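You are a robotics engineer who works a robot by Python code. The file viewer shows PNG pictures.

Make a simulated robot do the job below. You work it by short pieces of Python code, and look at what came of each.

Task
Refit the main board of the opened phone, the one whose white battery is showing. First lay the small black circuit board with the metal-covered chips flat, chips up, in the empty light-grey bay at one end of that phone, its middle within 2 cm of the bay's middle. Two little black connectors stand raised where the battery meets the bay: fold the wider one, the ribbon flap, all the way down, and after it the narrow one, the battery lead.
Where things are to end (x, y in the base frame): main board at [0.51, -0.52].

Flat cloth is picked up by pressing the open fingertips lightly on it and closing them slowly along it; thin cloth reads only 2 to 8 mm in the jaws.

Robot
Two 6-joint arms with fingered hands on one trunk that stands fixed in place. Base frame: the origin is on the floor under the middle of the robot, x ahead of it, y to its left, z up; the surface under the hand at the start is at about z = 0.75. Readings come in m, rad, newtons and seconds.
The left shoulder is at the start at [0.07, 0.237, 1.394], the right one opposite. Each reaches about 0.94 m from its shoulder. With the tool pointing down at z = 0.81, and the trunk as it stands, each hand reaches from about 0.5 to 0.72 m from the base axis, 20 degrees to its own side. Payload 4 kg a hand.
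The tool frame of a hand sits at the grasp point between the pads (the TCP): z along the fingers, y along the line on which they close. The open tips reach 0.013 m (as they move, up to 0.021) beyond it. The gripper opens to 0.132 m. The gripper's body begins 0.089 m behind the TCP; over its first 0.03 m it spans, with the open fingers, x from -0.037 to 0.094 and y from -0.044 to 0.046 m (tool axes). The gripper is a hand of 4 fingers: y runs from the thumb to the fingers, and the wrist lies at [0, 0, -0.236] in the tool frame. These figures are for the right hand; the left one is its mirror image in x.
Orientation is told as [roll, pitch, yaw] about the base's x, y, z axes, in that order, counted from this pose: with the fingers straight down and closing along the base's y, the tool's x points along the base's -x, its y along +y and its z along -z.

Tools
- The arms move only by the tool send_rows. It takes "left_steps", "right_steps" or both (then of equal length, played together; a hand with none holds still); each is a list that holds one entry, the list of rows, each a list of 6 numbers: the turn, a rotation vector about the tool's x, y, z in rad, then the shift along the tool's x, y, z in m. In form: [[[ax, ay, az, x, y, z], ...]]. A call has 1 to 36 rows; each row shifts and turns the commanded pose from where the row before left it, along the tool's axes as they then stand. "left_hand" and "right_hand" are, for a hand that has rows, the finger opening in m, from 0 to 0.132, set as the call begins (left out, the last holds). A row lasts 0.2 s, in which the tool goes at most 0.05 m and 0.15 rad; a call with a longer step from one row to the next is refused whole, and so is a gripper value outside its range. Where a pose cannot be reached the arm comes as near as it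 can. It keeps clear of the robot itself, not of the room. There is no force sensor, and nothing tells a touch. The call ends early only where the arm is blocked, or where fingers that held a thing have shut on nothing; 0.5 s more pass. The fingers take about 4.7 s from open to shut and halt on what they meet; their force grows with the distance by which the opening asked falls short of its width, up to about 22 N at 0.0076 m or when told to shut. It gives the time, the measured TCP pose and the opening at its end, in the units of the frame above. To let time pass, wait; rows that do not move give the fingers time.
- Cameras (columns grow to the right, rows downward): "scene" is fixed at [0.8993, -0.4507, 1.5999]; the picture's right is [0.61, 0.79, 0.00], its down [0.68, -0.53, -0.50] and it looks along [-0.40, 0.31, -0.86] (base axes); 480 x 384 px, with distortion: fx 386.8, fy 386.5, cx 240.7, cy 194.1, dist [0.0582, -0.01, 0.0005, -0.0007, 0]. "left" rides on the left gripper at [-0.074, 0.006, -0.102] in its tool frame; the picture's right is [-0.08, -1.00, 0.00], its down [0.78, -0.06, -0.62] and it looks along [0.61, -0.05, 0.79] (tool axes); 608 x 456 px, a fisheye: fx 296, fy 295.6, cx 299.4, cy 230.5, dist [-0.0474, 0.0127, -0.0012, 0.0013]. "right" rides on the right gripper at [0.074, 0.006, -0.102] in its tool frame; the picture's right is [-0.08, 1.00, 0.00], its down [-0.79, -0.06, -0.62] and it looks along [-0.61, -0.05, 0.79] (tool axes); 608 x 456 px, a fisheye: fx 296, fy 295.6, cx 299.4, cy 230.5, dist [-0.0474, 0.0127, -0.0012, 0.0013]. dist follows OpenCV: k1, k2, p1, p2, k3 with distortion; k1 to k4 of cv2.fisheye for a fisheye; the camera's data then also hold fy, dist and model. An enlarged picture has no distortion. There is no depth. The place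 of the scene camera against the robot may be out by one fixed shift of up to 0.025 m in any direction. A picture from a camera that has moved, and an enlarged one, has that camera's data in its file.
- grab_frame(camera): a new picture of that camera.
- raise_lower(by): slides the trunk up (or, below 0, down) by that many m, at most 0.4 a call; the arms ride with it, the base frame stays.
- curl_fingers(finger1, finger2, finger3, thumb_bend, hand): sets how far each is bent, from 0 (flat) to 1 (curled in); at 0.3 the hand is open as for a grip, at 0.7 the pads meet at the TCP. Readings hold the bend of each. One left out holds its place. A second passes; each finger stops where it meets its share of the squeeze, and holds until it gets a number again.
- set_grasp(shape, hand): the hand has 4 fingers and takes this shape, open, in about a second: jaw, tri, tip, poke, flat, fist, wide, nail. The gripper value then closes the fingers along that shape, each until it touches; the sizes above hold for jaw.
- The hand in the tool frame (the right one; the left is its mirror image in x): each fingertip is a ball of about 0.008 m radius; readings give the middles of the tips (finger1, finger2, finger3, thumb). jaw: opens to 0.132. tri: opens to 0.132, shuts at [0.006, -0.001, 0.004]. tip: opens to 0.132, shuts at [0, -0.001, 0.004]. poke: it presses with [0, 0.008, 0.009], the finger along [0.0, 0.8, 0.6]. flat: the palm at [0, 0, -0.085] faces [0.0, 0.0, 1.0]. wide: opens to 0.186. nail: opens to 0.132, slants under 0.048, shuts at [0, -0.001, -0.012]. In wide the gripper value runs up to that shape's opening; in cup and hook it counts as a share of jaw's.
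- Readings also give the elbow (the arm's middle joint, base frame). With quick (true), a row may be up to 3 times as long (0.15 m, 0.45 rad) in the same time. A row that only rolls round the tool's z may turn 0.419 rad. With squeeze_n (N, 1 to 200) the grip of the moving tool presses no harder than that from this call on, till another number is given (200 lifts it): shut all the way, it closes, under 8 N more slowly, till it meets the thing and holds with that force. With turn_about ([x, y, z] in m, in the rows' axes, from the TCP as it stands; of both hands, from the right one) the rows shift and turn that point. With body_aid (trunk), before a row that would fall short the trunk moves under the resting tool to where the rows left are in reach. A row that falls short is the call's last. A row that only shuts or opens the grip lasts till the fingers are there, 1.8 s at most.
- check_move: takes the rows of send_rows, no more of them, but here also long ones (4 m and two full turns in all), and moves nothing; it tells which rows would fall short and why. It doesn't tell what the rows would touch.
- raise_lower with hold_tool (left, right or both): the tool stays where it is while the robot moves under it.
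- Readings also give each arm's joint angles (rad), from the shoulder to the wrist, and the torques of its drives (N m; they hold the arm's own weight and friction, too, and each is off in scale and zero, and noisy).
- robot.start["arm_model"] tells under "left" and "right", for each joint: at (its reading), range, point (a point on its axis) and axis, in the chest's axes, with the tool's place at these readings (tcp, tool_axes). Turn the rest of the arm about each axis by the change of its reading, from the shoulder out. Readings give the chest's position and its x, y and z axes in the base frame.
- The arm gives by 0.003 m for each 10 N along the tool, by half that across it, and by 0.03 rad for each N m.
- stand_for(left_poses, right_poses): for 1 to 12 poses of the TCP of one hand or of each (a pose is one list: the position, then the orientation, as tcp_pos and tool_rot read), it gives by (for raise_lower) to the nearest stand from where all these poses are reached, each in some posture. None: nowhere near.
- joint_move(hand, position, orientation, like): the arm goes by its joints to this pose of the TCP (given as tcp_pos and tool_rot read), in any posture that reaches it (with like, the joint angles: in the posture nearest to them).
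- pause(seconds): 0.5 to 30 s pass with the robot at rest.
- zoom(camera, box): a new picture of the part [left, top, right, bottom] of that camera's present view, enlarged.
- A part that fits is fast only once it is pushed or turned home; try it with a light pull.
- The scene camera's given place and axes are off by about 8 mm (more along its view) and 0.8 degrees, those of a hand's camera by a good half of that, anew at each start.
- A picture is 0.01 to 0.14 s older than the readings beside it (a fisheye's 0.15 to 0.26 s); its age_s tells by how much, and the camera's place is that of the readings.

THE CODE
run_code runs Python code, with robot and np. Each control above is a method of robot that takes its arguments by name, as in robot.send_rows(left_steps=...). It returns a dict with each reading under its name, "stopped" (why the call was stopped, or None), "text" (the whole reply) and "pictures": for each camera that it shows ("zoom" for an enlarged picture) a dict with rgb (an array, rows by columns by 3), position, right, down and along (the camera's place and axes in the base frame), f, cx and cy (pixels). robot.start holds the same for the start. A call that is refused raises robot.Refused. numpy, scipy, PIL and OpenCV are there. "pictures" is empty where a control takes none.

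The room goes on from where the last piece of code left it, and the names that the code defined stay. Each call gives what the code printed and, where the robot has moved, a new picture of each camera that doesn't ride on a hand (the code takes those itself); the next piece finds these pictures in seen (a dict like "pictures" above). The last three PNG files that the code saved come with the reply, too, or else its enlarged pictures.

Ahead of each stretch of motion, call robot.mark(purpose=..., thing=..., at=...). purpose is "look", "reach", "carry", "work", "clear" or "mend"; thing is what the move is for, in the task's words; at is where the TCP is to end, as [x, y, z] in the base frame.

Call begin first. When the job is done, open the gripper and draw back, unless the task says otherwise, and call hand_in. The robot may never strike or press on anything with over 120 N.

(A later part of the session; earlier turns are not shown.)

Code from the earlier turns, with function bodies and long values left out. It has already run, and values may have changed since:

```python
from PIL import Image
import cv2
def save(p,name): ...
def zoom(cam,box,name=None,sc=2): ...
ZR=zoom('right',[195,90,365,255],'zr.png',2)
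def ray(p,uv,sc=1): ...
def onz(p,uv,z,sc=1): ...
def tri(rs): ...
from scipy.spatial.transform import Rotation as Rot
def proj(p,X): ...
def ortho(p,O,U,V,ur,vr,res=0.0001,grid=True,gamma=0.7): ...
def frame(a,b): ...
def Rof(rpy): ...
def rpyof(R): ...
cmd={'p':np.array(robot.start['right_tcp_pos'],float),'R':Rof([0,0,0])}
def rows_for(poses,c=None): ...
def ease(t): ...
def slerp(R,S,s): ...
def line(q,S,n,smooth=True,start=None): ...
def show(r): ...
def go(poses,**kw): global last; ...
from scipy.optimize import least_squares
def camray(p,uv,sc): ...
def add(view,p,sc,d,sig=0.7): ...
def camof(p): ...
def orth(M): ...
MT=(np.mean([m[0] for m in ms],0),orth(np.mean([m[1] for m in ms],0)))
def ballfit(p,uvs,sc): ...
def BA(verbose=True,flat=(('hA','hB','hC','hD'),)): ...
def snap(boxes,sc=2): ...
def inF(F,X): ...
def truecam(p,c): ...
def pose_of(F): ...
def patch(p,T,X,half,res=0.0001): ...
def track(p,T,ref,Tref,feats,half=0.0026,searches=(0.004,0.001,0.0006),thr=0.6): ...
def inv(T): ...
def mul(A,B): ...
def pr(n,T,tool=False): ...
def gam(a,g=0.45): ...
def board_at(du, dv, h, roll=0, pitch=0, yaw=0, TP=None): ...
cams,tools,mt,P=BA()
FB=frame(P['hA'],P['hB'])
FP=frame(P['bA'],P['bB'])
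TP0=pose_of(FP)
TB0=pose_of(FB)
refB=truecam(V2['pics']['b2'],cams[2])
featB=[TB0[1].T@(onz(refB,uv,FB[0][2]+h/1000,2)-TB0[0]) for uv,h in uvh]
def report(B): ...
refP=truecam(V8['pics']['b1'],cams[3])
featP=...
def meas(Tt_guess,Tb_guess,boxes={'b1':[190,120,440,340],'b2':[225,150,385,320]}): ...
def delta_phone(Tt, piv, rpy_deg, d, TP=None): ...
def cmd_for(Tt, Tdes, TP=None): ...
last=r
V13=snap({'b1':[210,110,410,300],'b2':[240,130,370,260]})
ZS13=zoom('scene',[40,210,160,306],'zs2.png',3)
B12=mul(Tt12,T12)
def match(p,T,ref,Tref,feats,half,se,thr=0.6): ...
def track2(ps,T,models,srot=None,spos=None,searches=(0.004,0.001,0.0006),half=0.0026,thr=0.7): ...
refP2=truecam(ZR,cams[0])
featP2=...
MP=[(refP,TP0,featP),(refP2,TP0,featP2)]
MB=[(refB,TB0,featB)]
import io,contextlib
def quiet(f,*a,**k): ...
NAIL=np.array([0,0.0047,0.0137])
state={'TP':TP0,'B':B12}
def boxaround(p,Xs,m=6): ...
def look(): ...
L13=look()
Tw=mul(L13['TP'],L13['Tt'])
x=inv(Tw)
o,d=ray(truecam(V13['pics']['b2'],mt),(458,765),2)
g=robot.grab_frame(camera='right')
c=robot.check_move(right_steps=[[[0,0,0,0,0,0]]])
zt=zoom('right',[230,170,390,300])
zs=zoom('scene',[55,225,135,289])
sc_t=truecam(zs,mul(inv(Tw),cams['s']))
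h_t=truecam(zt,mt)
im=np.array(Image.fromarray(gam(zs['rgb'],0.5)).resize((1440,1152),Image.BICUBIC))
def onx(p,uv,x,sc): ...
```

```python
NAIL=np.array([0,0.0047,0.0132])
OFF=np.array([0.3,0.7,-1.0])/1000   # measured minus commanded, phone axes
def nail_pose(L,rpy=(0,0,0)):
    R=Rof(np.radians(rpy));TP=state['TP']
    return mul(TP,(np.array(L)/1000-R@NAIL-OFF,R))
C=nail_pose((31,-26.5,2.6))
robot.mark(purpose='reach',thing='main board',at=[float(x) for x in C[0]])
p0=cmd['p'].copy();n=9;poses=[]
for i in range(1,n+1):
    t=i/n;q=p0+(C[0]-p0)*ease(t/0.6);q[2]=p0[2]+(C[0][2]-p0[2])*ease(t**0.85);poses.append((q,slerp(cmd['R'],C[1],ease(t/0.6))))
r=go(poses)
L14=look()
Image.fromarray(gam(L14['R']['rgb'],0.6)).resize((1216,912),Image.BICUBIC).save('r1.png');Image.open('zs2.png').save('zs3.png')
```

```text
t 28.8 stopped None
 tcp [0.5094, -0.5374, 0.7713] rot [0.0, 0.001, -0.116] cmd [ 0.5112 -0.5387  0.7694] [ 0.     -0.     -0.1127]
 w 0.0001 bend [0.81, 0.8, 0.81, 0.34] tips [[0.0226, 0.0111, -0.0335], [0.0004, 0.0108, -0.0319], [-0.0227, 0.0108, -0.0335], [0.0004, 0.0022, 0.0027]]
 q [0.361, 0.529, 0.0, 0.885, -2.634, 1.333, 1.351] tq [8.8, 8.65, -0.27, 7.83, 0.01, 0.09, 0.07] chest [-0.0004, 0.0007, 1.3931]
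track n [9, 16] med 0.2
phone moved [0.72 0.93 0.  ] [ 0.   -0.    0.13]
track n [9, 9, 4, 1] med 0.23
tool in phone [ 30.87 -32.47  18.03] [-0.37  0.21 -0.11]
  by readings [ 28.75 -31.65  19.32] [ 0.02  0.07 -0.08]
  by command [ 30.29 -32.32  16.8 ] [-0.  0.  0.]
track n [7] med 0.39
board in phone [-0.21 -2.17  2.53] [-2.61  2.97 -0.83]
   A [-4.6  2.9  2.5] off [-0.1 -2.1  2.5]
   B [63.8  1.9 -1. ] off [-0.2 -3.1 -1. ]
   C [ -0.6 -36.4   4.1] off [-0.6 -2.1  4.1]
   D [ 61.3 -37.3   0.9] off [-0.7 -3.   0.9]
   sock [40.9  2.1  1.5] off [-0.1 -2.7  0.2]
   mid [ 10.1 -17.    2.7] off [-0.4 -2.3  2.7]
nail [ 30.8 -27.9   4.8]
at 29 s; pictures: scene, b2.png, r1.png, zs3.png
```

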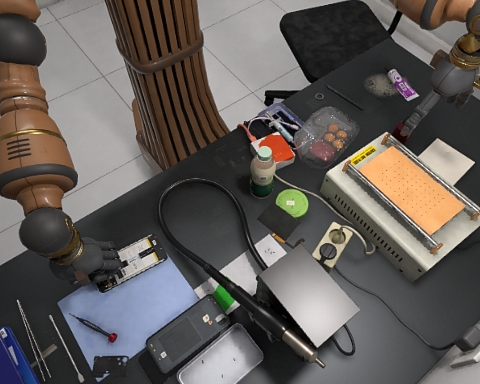

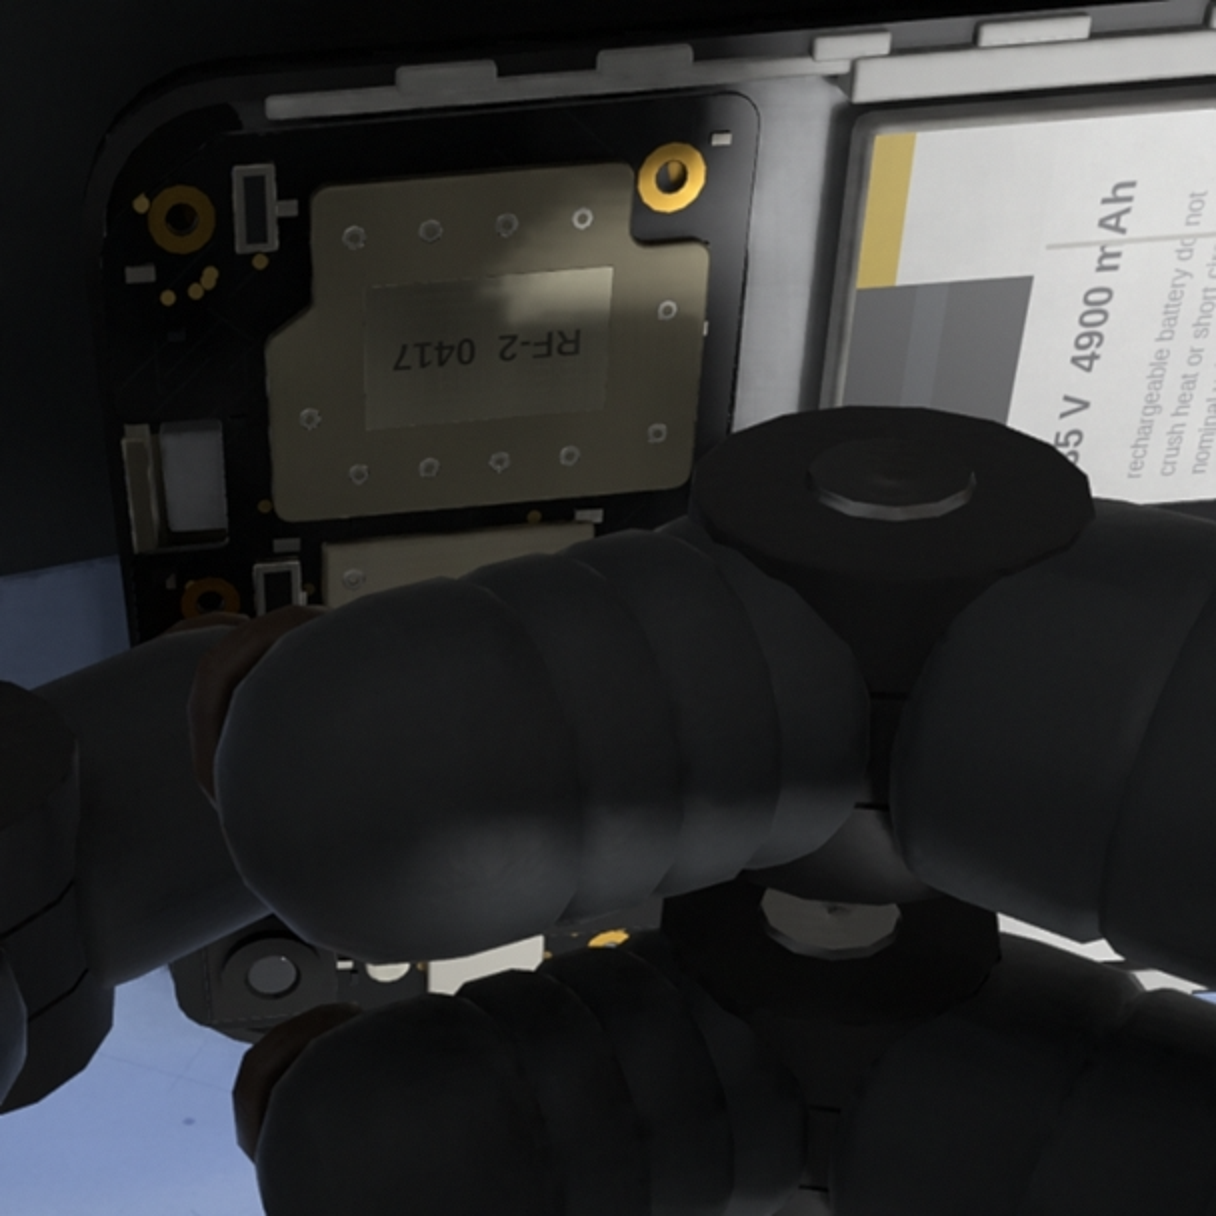

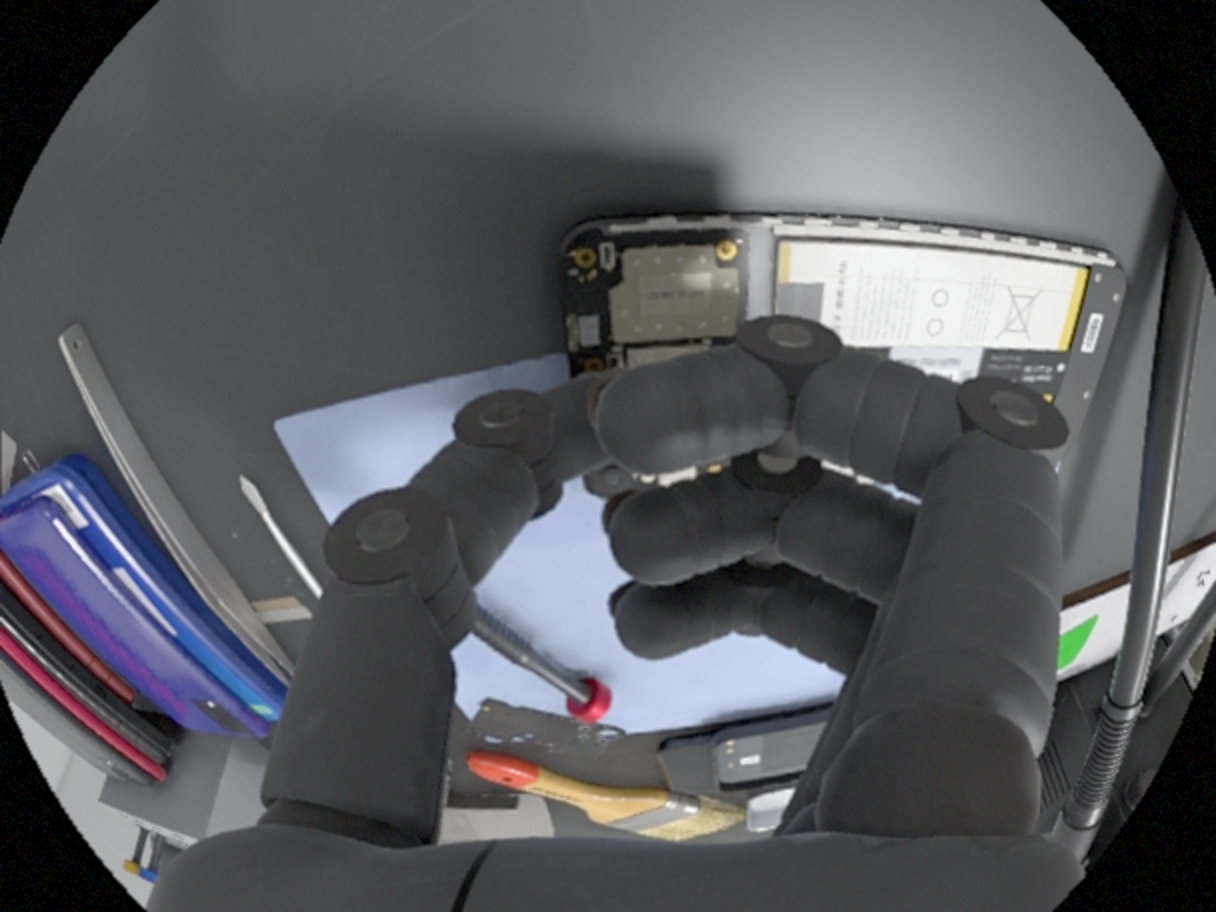

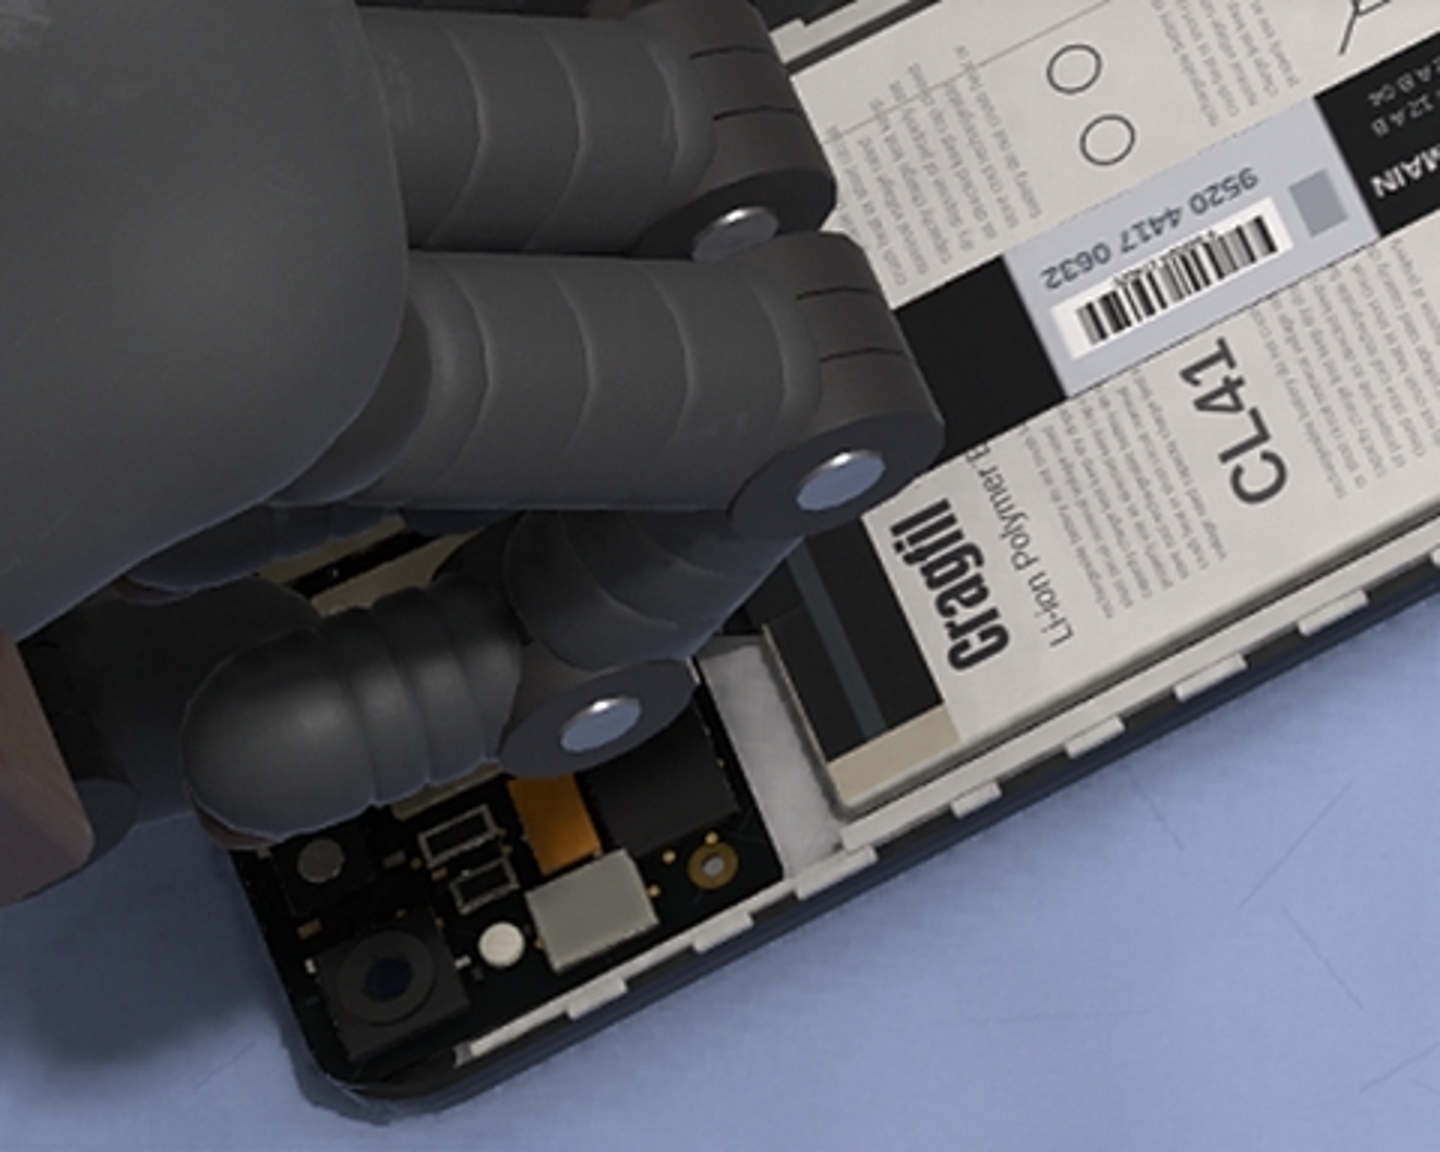

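```python
TP=state['TP']
C=(cmd['p']+TP[1]@np.array([0,0.0028,0.0003]),cmd['R'])
robot.mark(purpose='work',thing='main board',at=[float(x) for x in C[0]])
r=go(line(*C,4))
# more board features for the scene camera
extra=[((617,993),0.5),((422,860),1.5),((601,877),0.7),((617,933),0.7),((726,940),0.8),((670,1033),2),((803,1028),2),((362,207),0.7),((440,612),0.7)]
featB2=featB+[TB0[1].T@(onz(refB,uv,FB[0][2]+h/1000,2)-TB0[0]) for uv,h in extra[:4]+extra[7:]]
MB=[(refB,TB0,featB2)]
L15=look()
```

```text
t 30.1 stopped None
 tcp [0.5117, -0.5358, 0.7722] rot [0.0, 0.001, -0.116] cmd [ 0.5116 -0.5359  0.7697] [ 0.     -0.     -0.1127]
 w 0.0001 bend [0.81, 0.8, 0.81, 0.34] tips [[0.0226, 0.0111, -0.0335], [0.0004, 0.0108, -0.0319], [-0.0227, 0.0108, -0.0335], [-0.0005, 0.0001, 0.004]]
 q [0.36, 0.525, 0.0, 0.892, -2.637, 1.337, 1.356] tq [8.26, 8.17, -0.23, 6.53, -0.23, -0.02, 0.01] chest [-0.0006, 0.001, 1.3931]
track n [8, 16] med 0.21
phone moved [0.96 0.76 0.  ] [ 0.   -0.    0.18]
track n [9, 9, 4, 1] med 0.25
tool in phone [ 31.32 -29.76  19.6 ] [-0.41 -0.01 -0.14]
  by readings [ 30.43 -29.28  20.21] [ 0.   -0.16 -0.15]
  by command [ 30.02 -29.36  17.1 ] [-0.    0.   -0.04]
track n [10, 4] med 0.34
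board in phone [ 0.35 -1.55  1.89] [-2.08  0.3  -1.16]
   A [-4.1  3.5  1.7] off [ 0.4 -1.5  1.7]
   B [64.4  2.2  1.4] off [ 0.4 -2.8  1.4]
   C [ -0.3 -35.8   3.1] off [-0.3 -1.5  3.1]
   D [ 61.6 -37.1   2.8] off [-0.4 -2.8  2.8]
   sock [41.4  2.5  2.8] off [ 0.4 -2.3  1.5]
   mid [ 10.5 -16.4   2.4] off [ 0.  -1.7  2.4]
nail [ 31.3 -25.2   6.4]
at 30 s; pictures: scene, zs2.png, b1.png, b2.png
```

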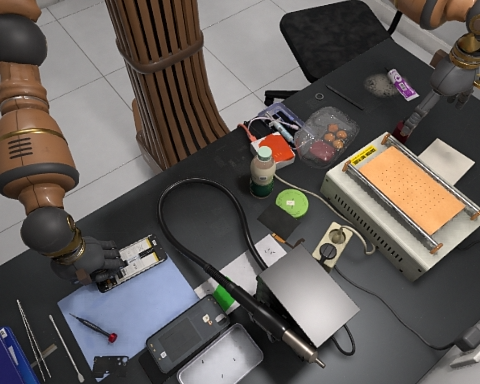

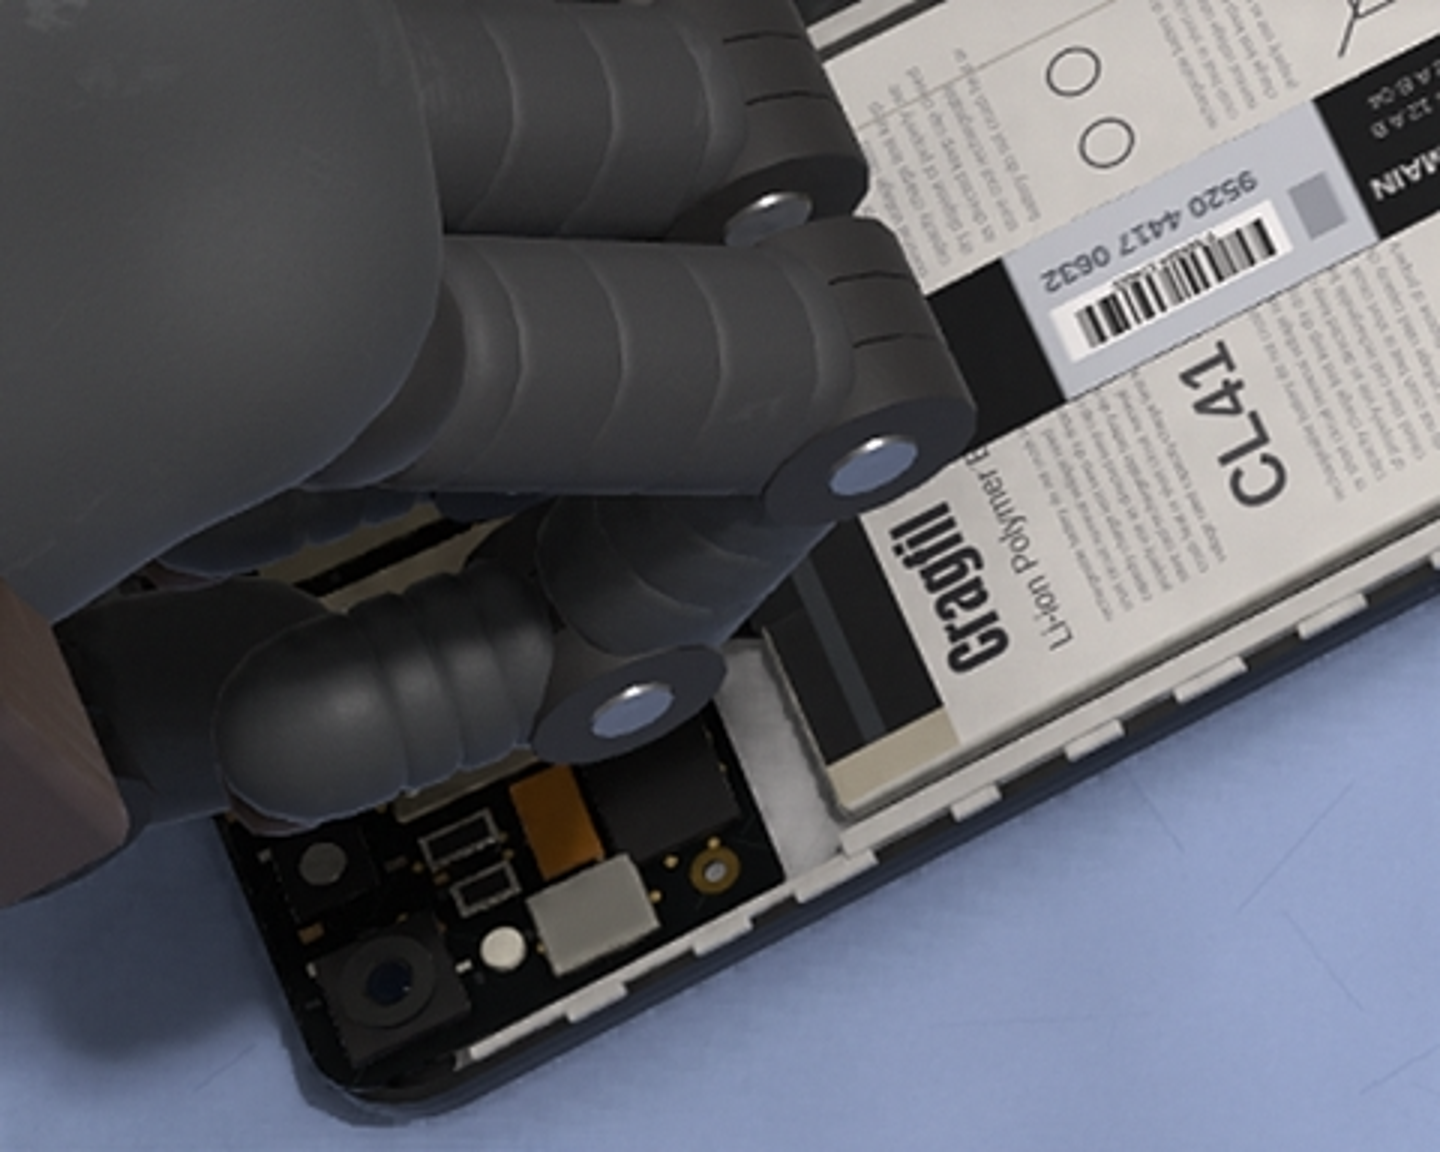

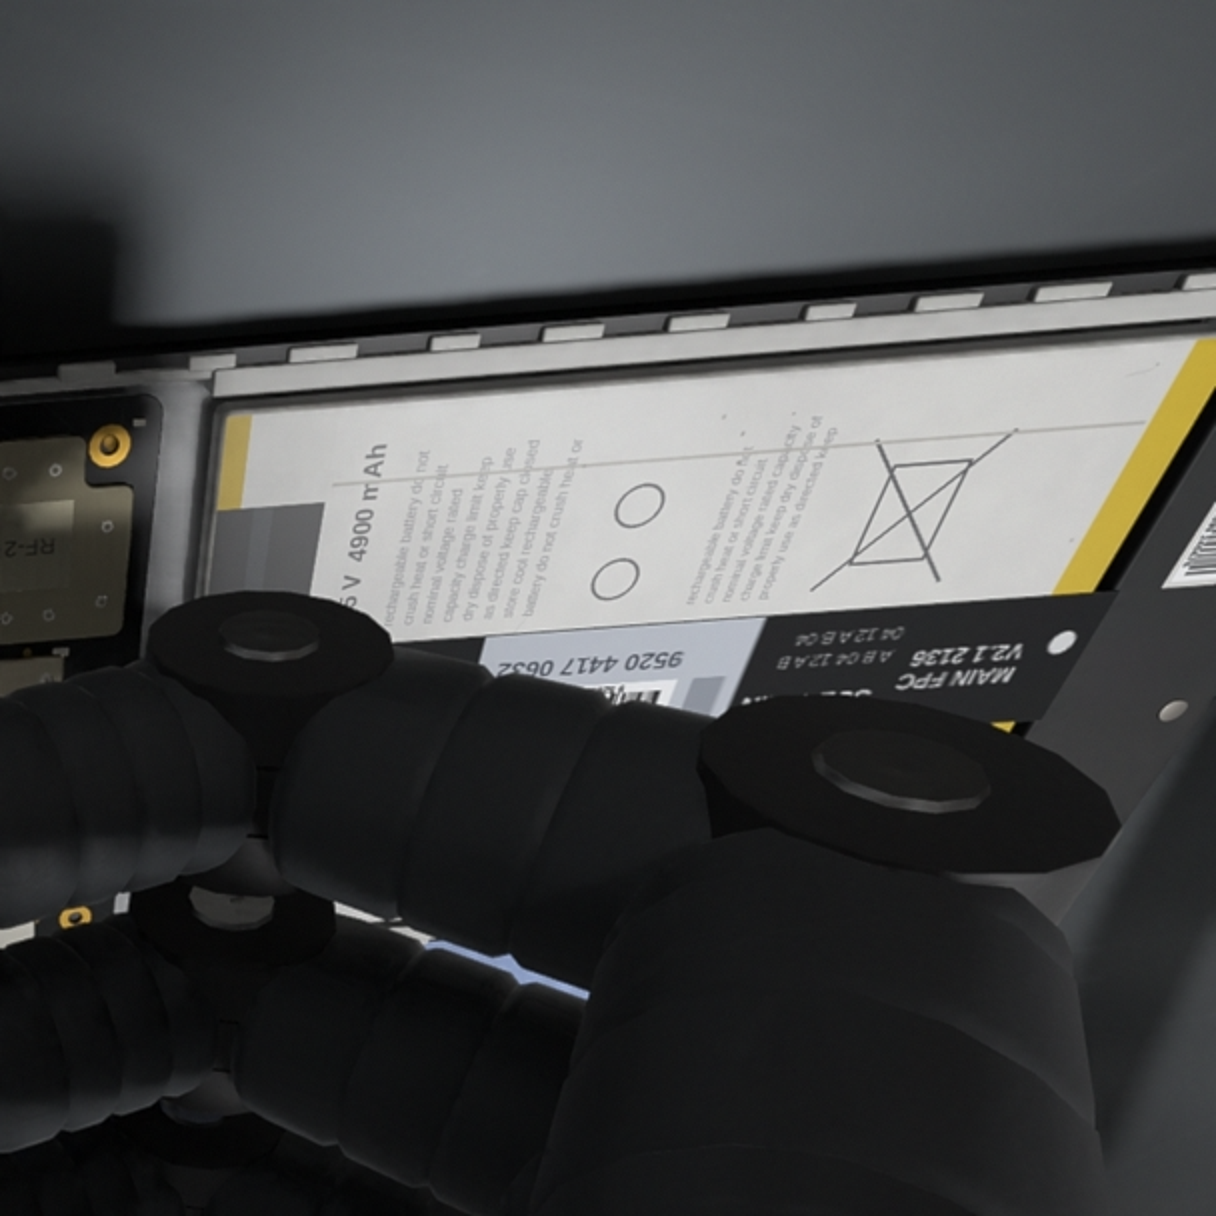

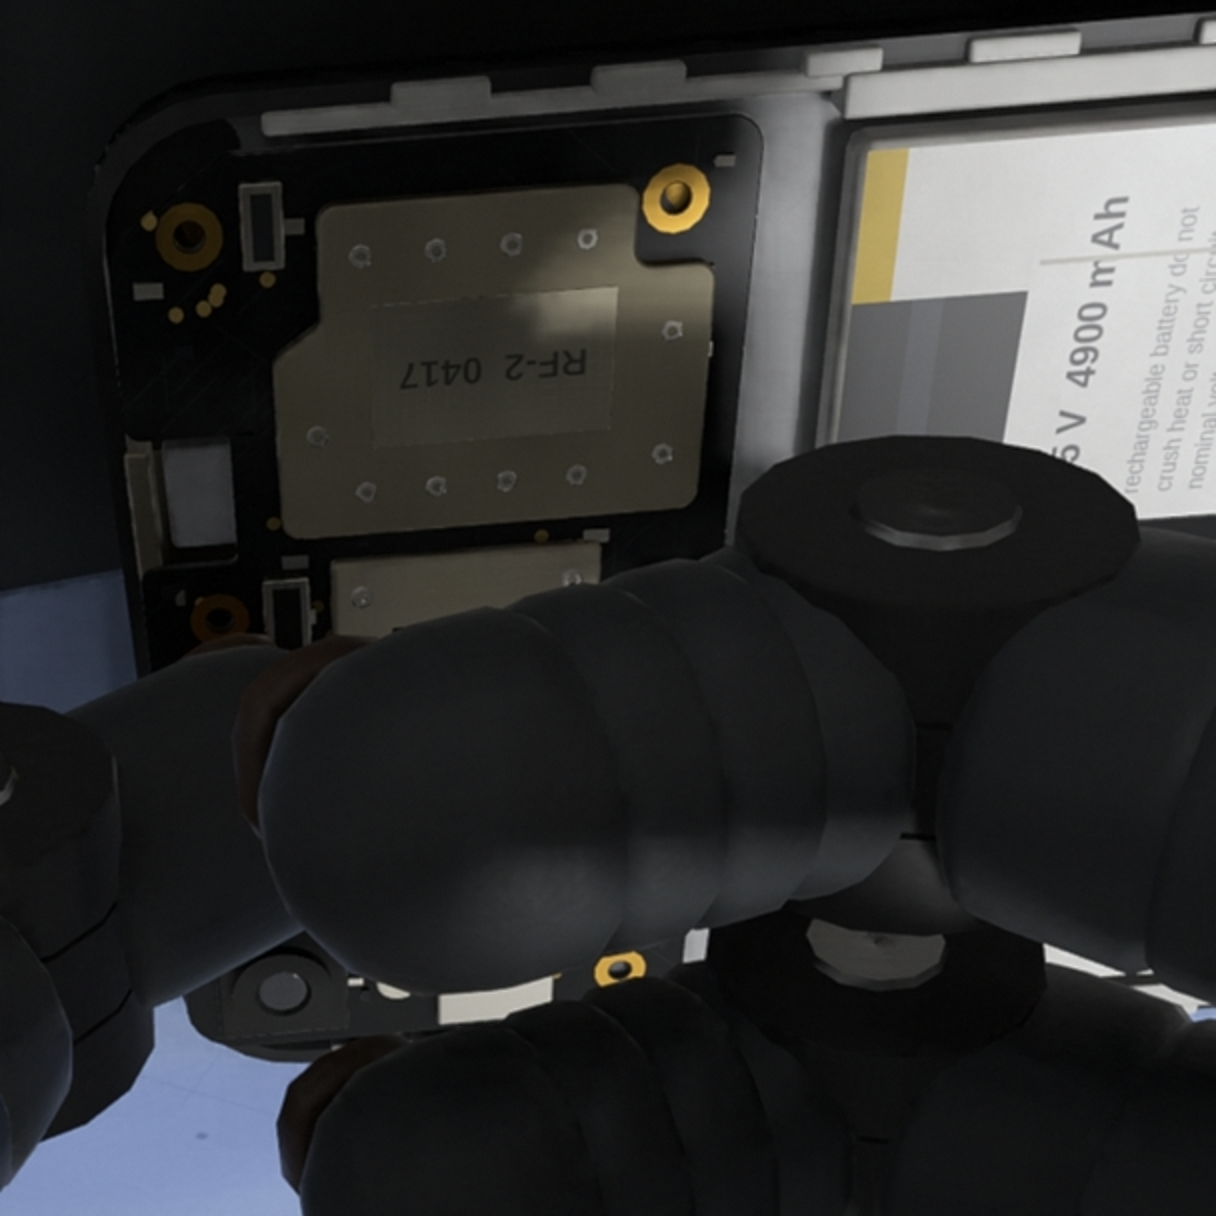

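```python
C,Tg=delta_phone(L15['Tt'],(31,-26,5),(0,0,1.5),(-0.4,2.6,0.8),TP=state['TP'])
robot.mark(purpose='work',thing='main board',at=[float(x) for x in C[0]])
r=go(line(*C,4))
L16=look()
```

```text
t 31.4 stopped None
 tcp [0.5117, -0.5319, 0.7733] rot [-0.002, -0.001, -0.086] cmd [ 0.5116 -0.5333  0.7705] [ 0.     -0.     -0.0865]
 w 0.0001 bend [0.81, 0.8, 0.81, 0.34] tips [[0.0226, 0.0111, -0.0335], [0.0004, 0.0108, -0.0319], [-0.0227, 0.0108, -0.0335], [0.0, -0.0015, 0.0041]]
 q [0.353, 0.524, 0.0, 0.911, -2.641, 1.342, 1.335] tq [8.19, 7.61, -0.26, 7.08, 0.04, -0.04, 0.06] chest [-0.0005, 0.0009, 1.3931]
track n [8, 16] med 0.19
phone moved [1.09 0.77 0.  ] [ 0.   -0.    0.19]
track n [9, 7, 4, 1] med 0.26
tool in phone [ 31.42 -26.29  20.17] [-0.37 -0.14  1.59]
  by readings [ 29.67 -25.1   20.69] [-0.04 -0.21  1.51]
  by command [ 29.59 -26.78  17.9 ] [-0.    0.    1.45]
track n [12, 4] med 0.67
board in phone [ 0.38 -0.78  1.48] [-2.68 -0.22 -1.2 ]
   A [-4.   4.3  1.2] off [ 0.5 -0.7  1.2]
   B [64.5  2.9  1.5] off [ 0.5 -2.1  1.5]
   C [ -0.3 -35.    3.1] off [-0.3 -0.7  3.1]
   D [ 61.6 -36.3   3.3] off [-0.4 -2.   3.3]
   sock [41.5  3.2  2.7] off [ 0.5 -1.6  1.4]
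   mid [ 10.6 -15.7   2.2] off [ 0.1 -1.   2.2]
nail [ 31.3 -21.7   6.9]
at 31 s; pictures: scene, zs2.png, b1.png, b2.png
```

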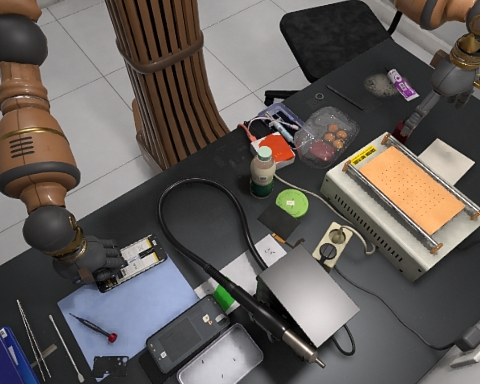

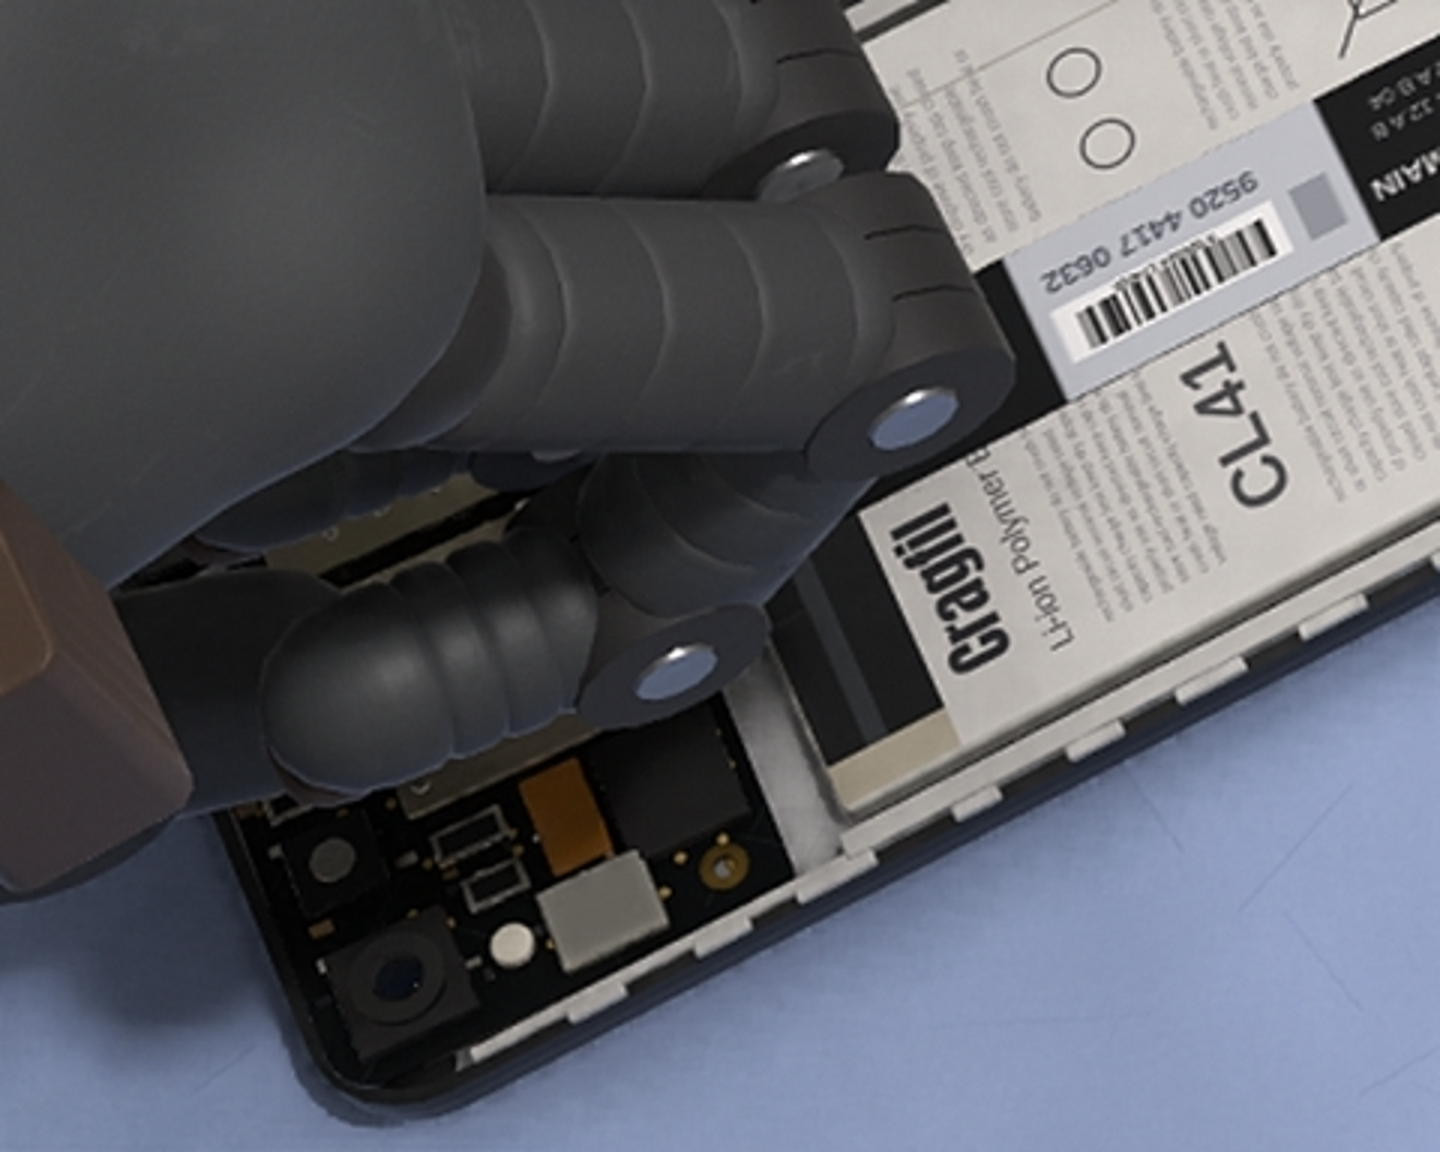

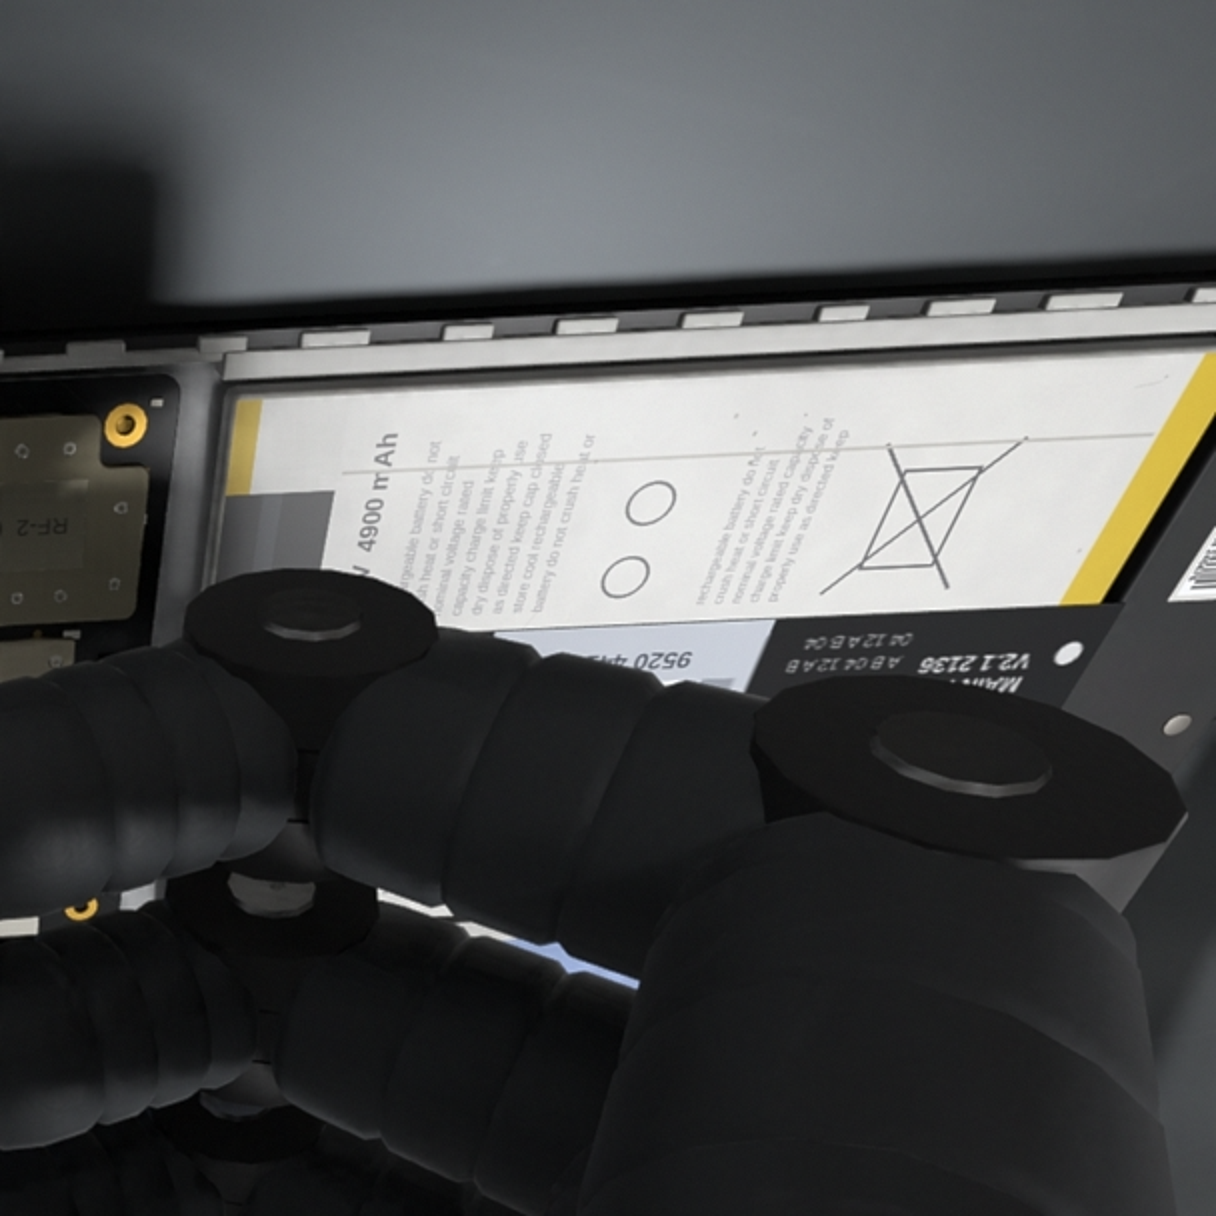

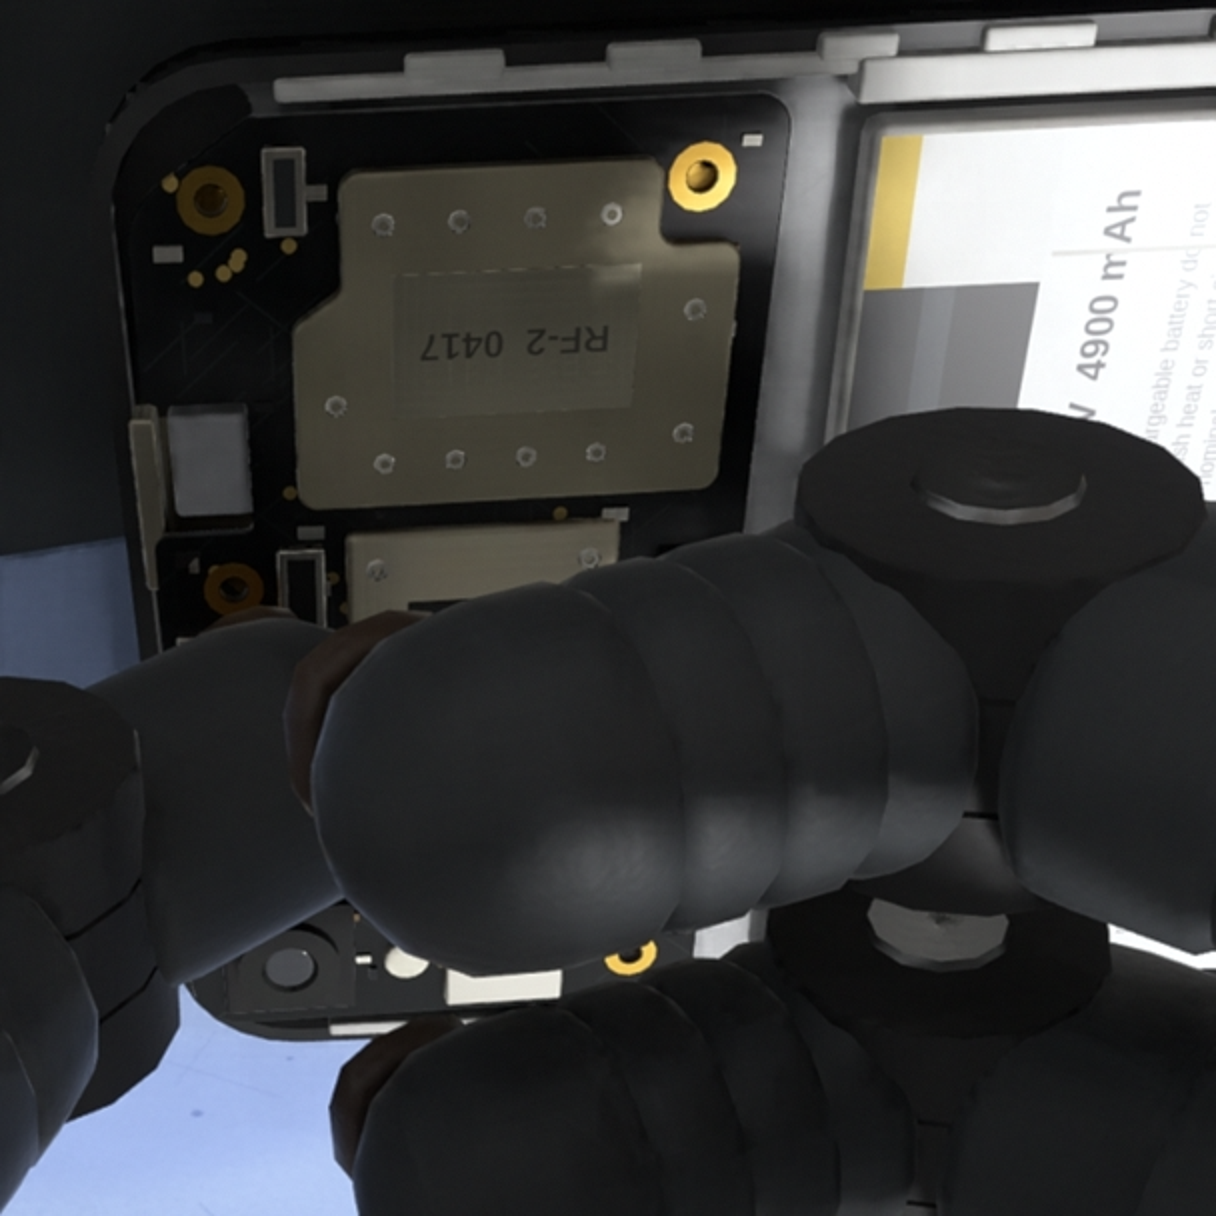

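```python
C,Tg=delta_phone(L16['Tt'],(31,-24,5),(0,0,1.0),(-0.7,2.5,0.0),TP=state['TP'])
robot.mark(purpose='work',thing='main board',at=[float(x) for x in C[0]])
r=go(line(*C,4))
L17=look()
```

```text
t 32.7 stopped None
 tcp [0.5114, -0.5296, 0.7716] rot [-0.002, -0.002, -0.066] cmd [ 0.5112 -0.5307  0.7705] [ 0.     -0.     -0.0691]
 w 0.0001 bend [0.81, 0.8, 0.81, 0.34] tips [[0.0226, 0.0111, -0.0335], [0.0004, 0.0108, -0.0319], [-0.0227, 0.0108, -0.0335], [0.0, -0.0015, 0.0041]]
 q [0.34, 0.52, 0.0, 0.925, -2.642, 1.34, 1.326] tq [9.14, 8.6, -0.3, 8.22, 0.01, 0.11, 0.03] chest [-0.0001, 0.0004, 1.3931]
track n [7, 16] med 0.22
phone moved [0.7  1.54 0.  ] [ 0.   -0.    0.03]
track n [9, 6, 4] med 0.28
tool in phone [ 30.41 -24.31  17.62] [-0.48 -0.33  2.83]
  by readings [ 29.71 -24.43  18.59] [-0.21 -0.35  2.79]
  by command [ 29.39 -24.96  17.9 ] [-0.    0.    2.61]
track n [11, 4] med 0.5
board in phone [-0.03  0.28  1.06] [ 0.74 -0.39 -0.71]
   A [-4.5  5.3  1.1] off [0.  0.3 1.1]
   B [64.   4.5  1.6] off [ 0.  -0.5  1.6]
   C [ -0.5 -34.    0.6] off [-0.5  0.3  0.6]
   D [ 61.5 -34.8   1. ] off [-0.5 -0.5  1. ]
   sock [41.   4.6  2.7] off [ 0.  -0.2  1.4]
   mid [ 10.3 -14.6   0.9] off [-0.2  0.1  0.9]
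nail [ 30.3 -19.7   4.4]
at 33 s; pictures: scene, zs2.png, b1.png, b2.png
```

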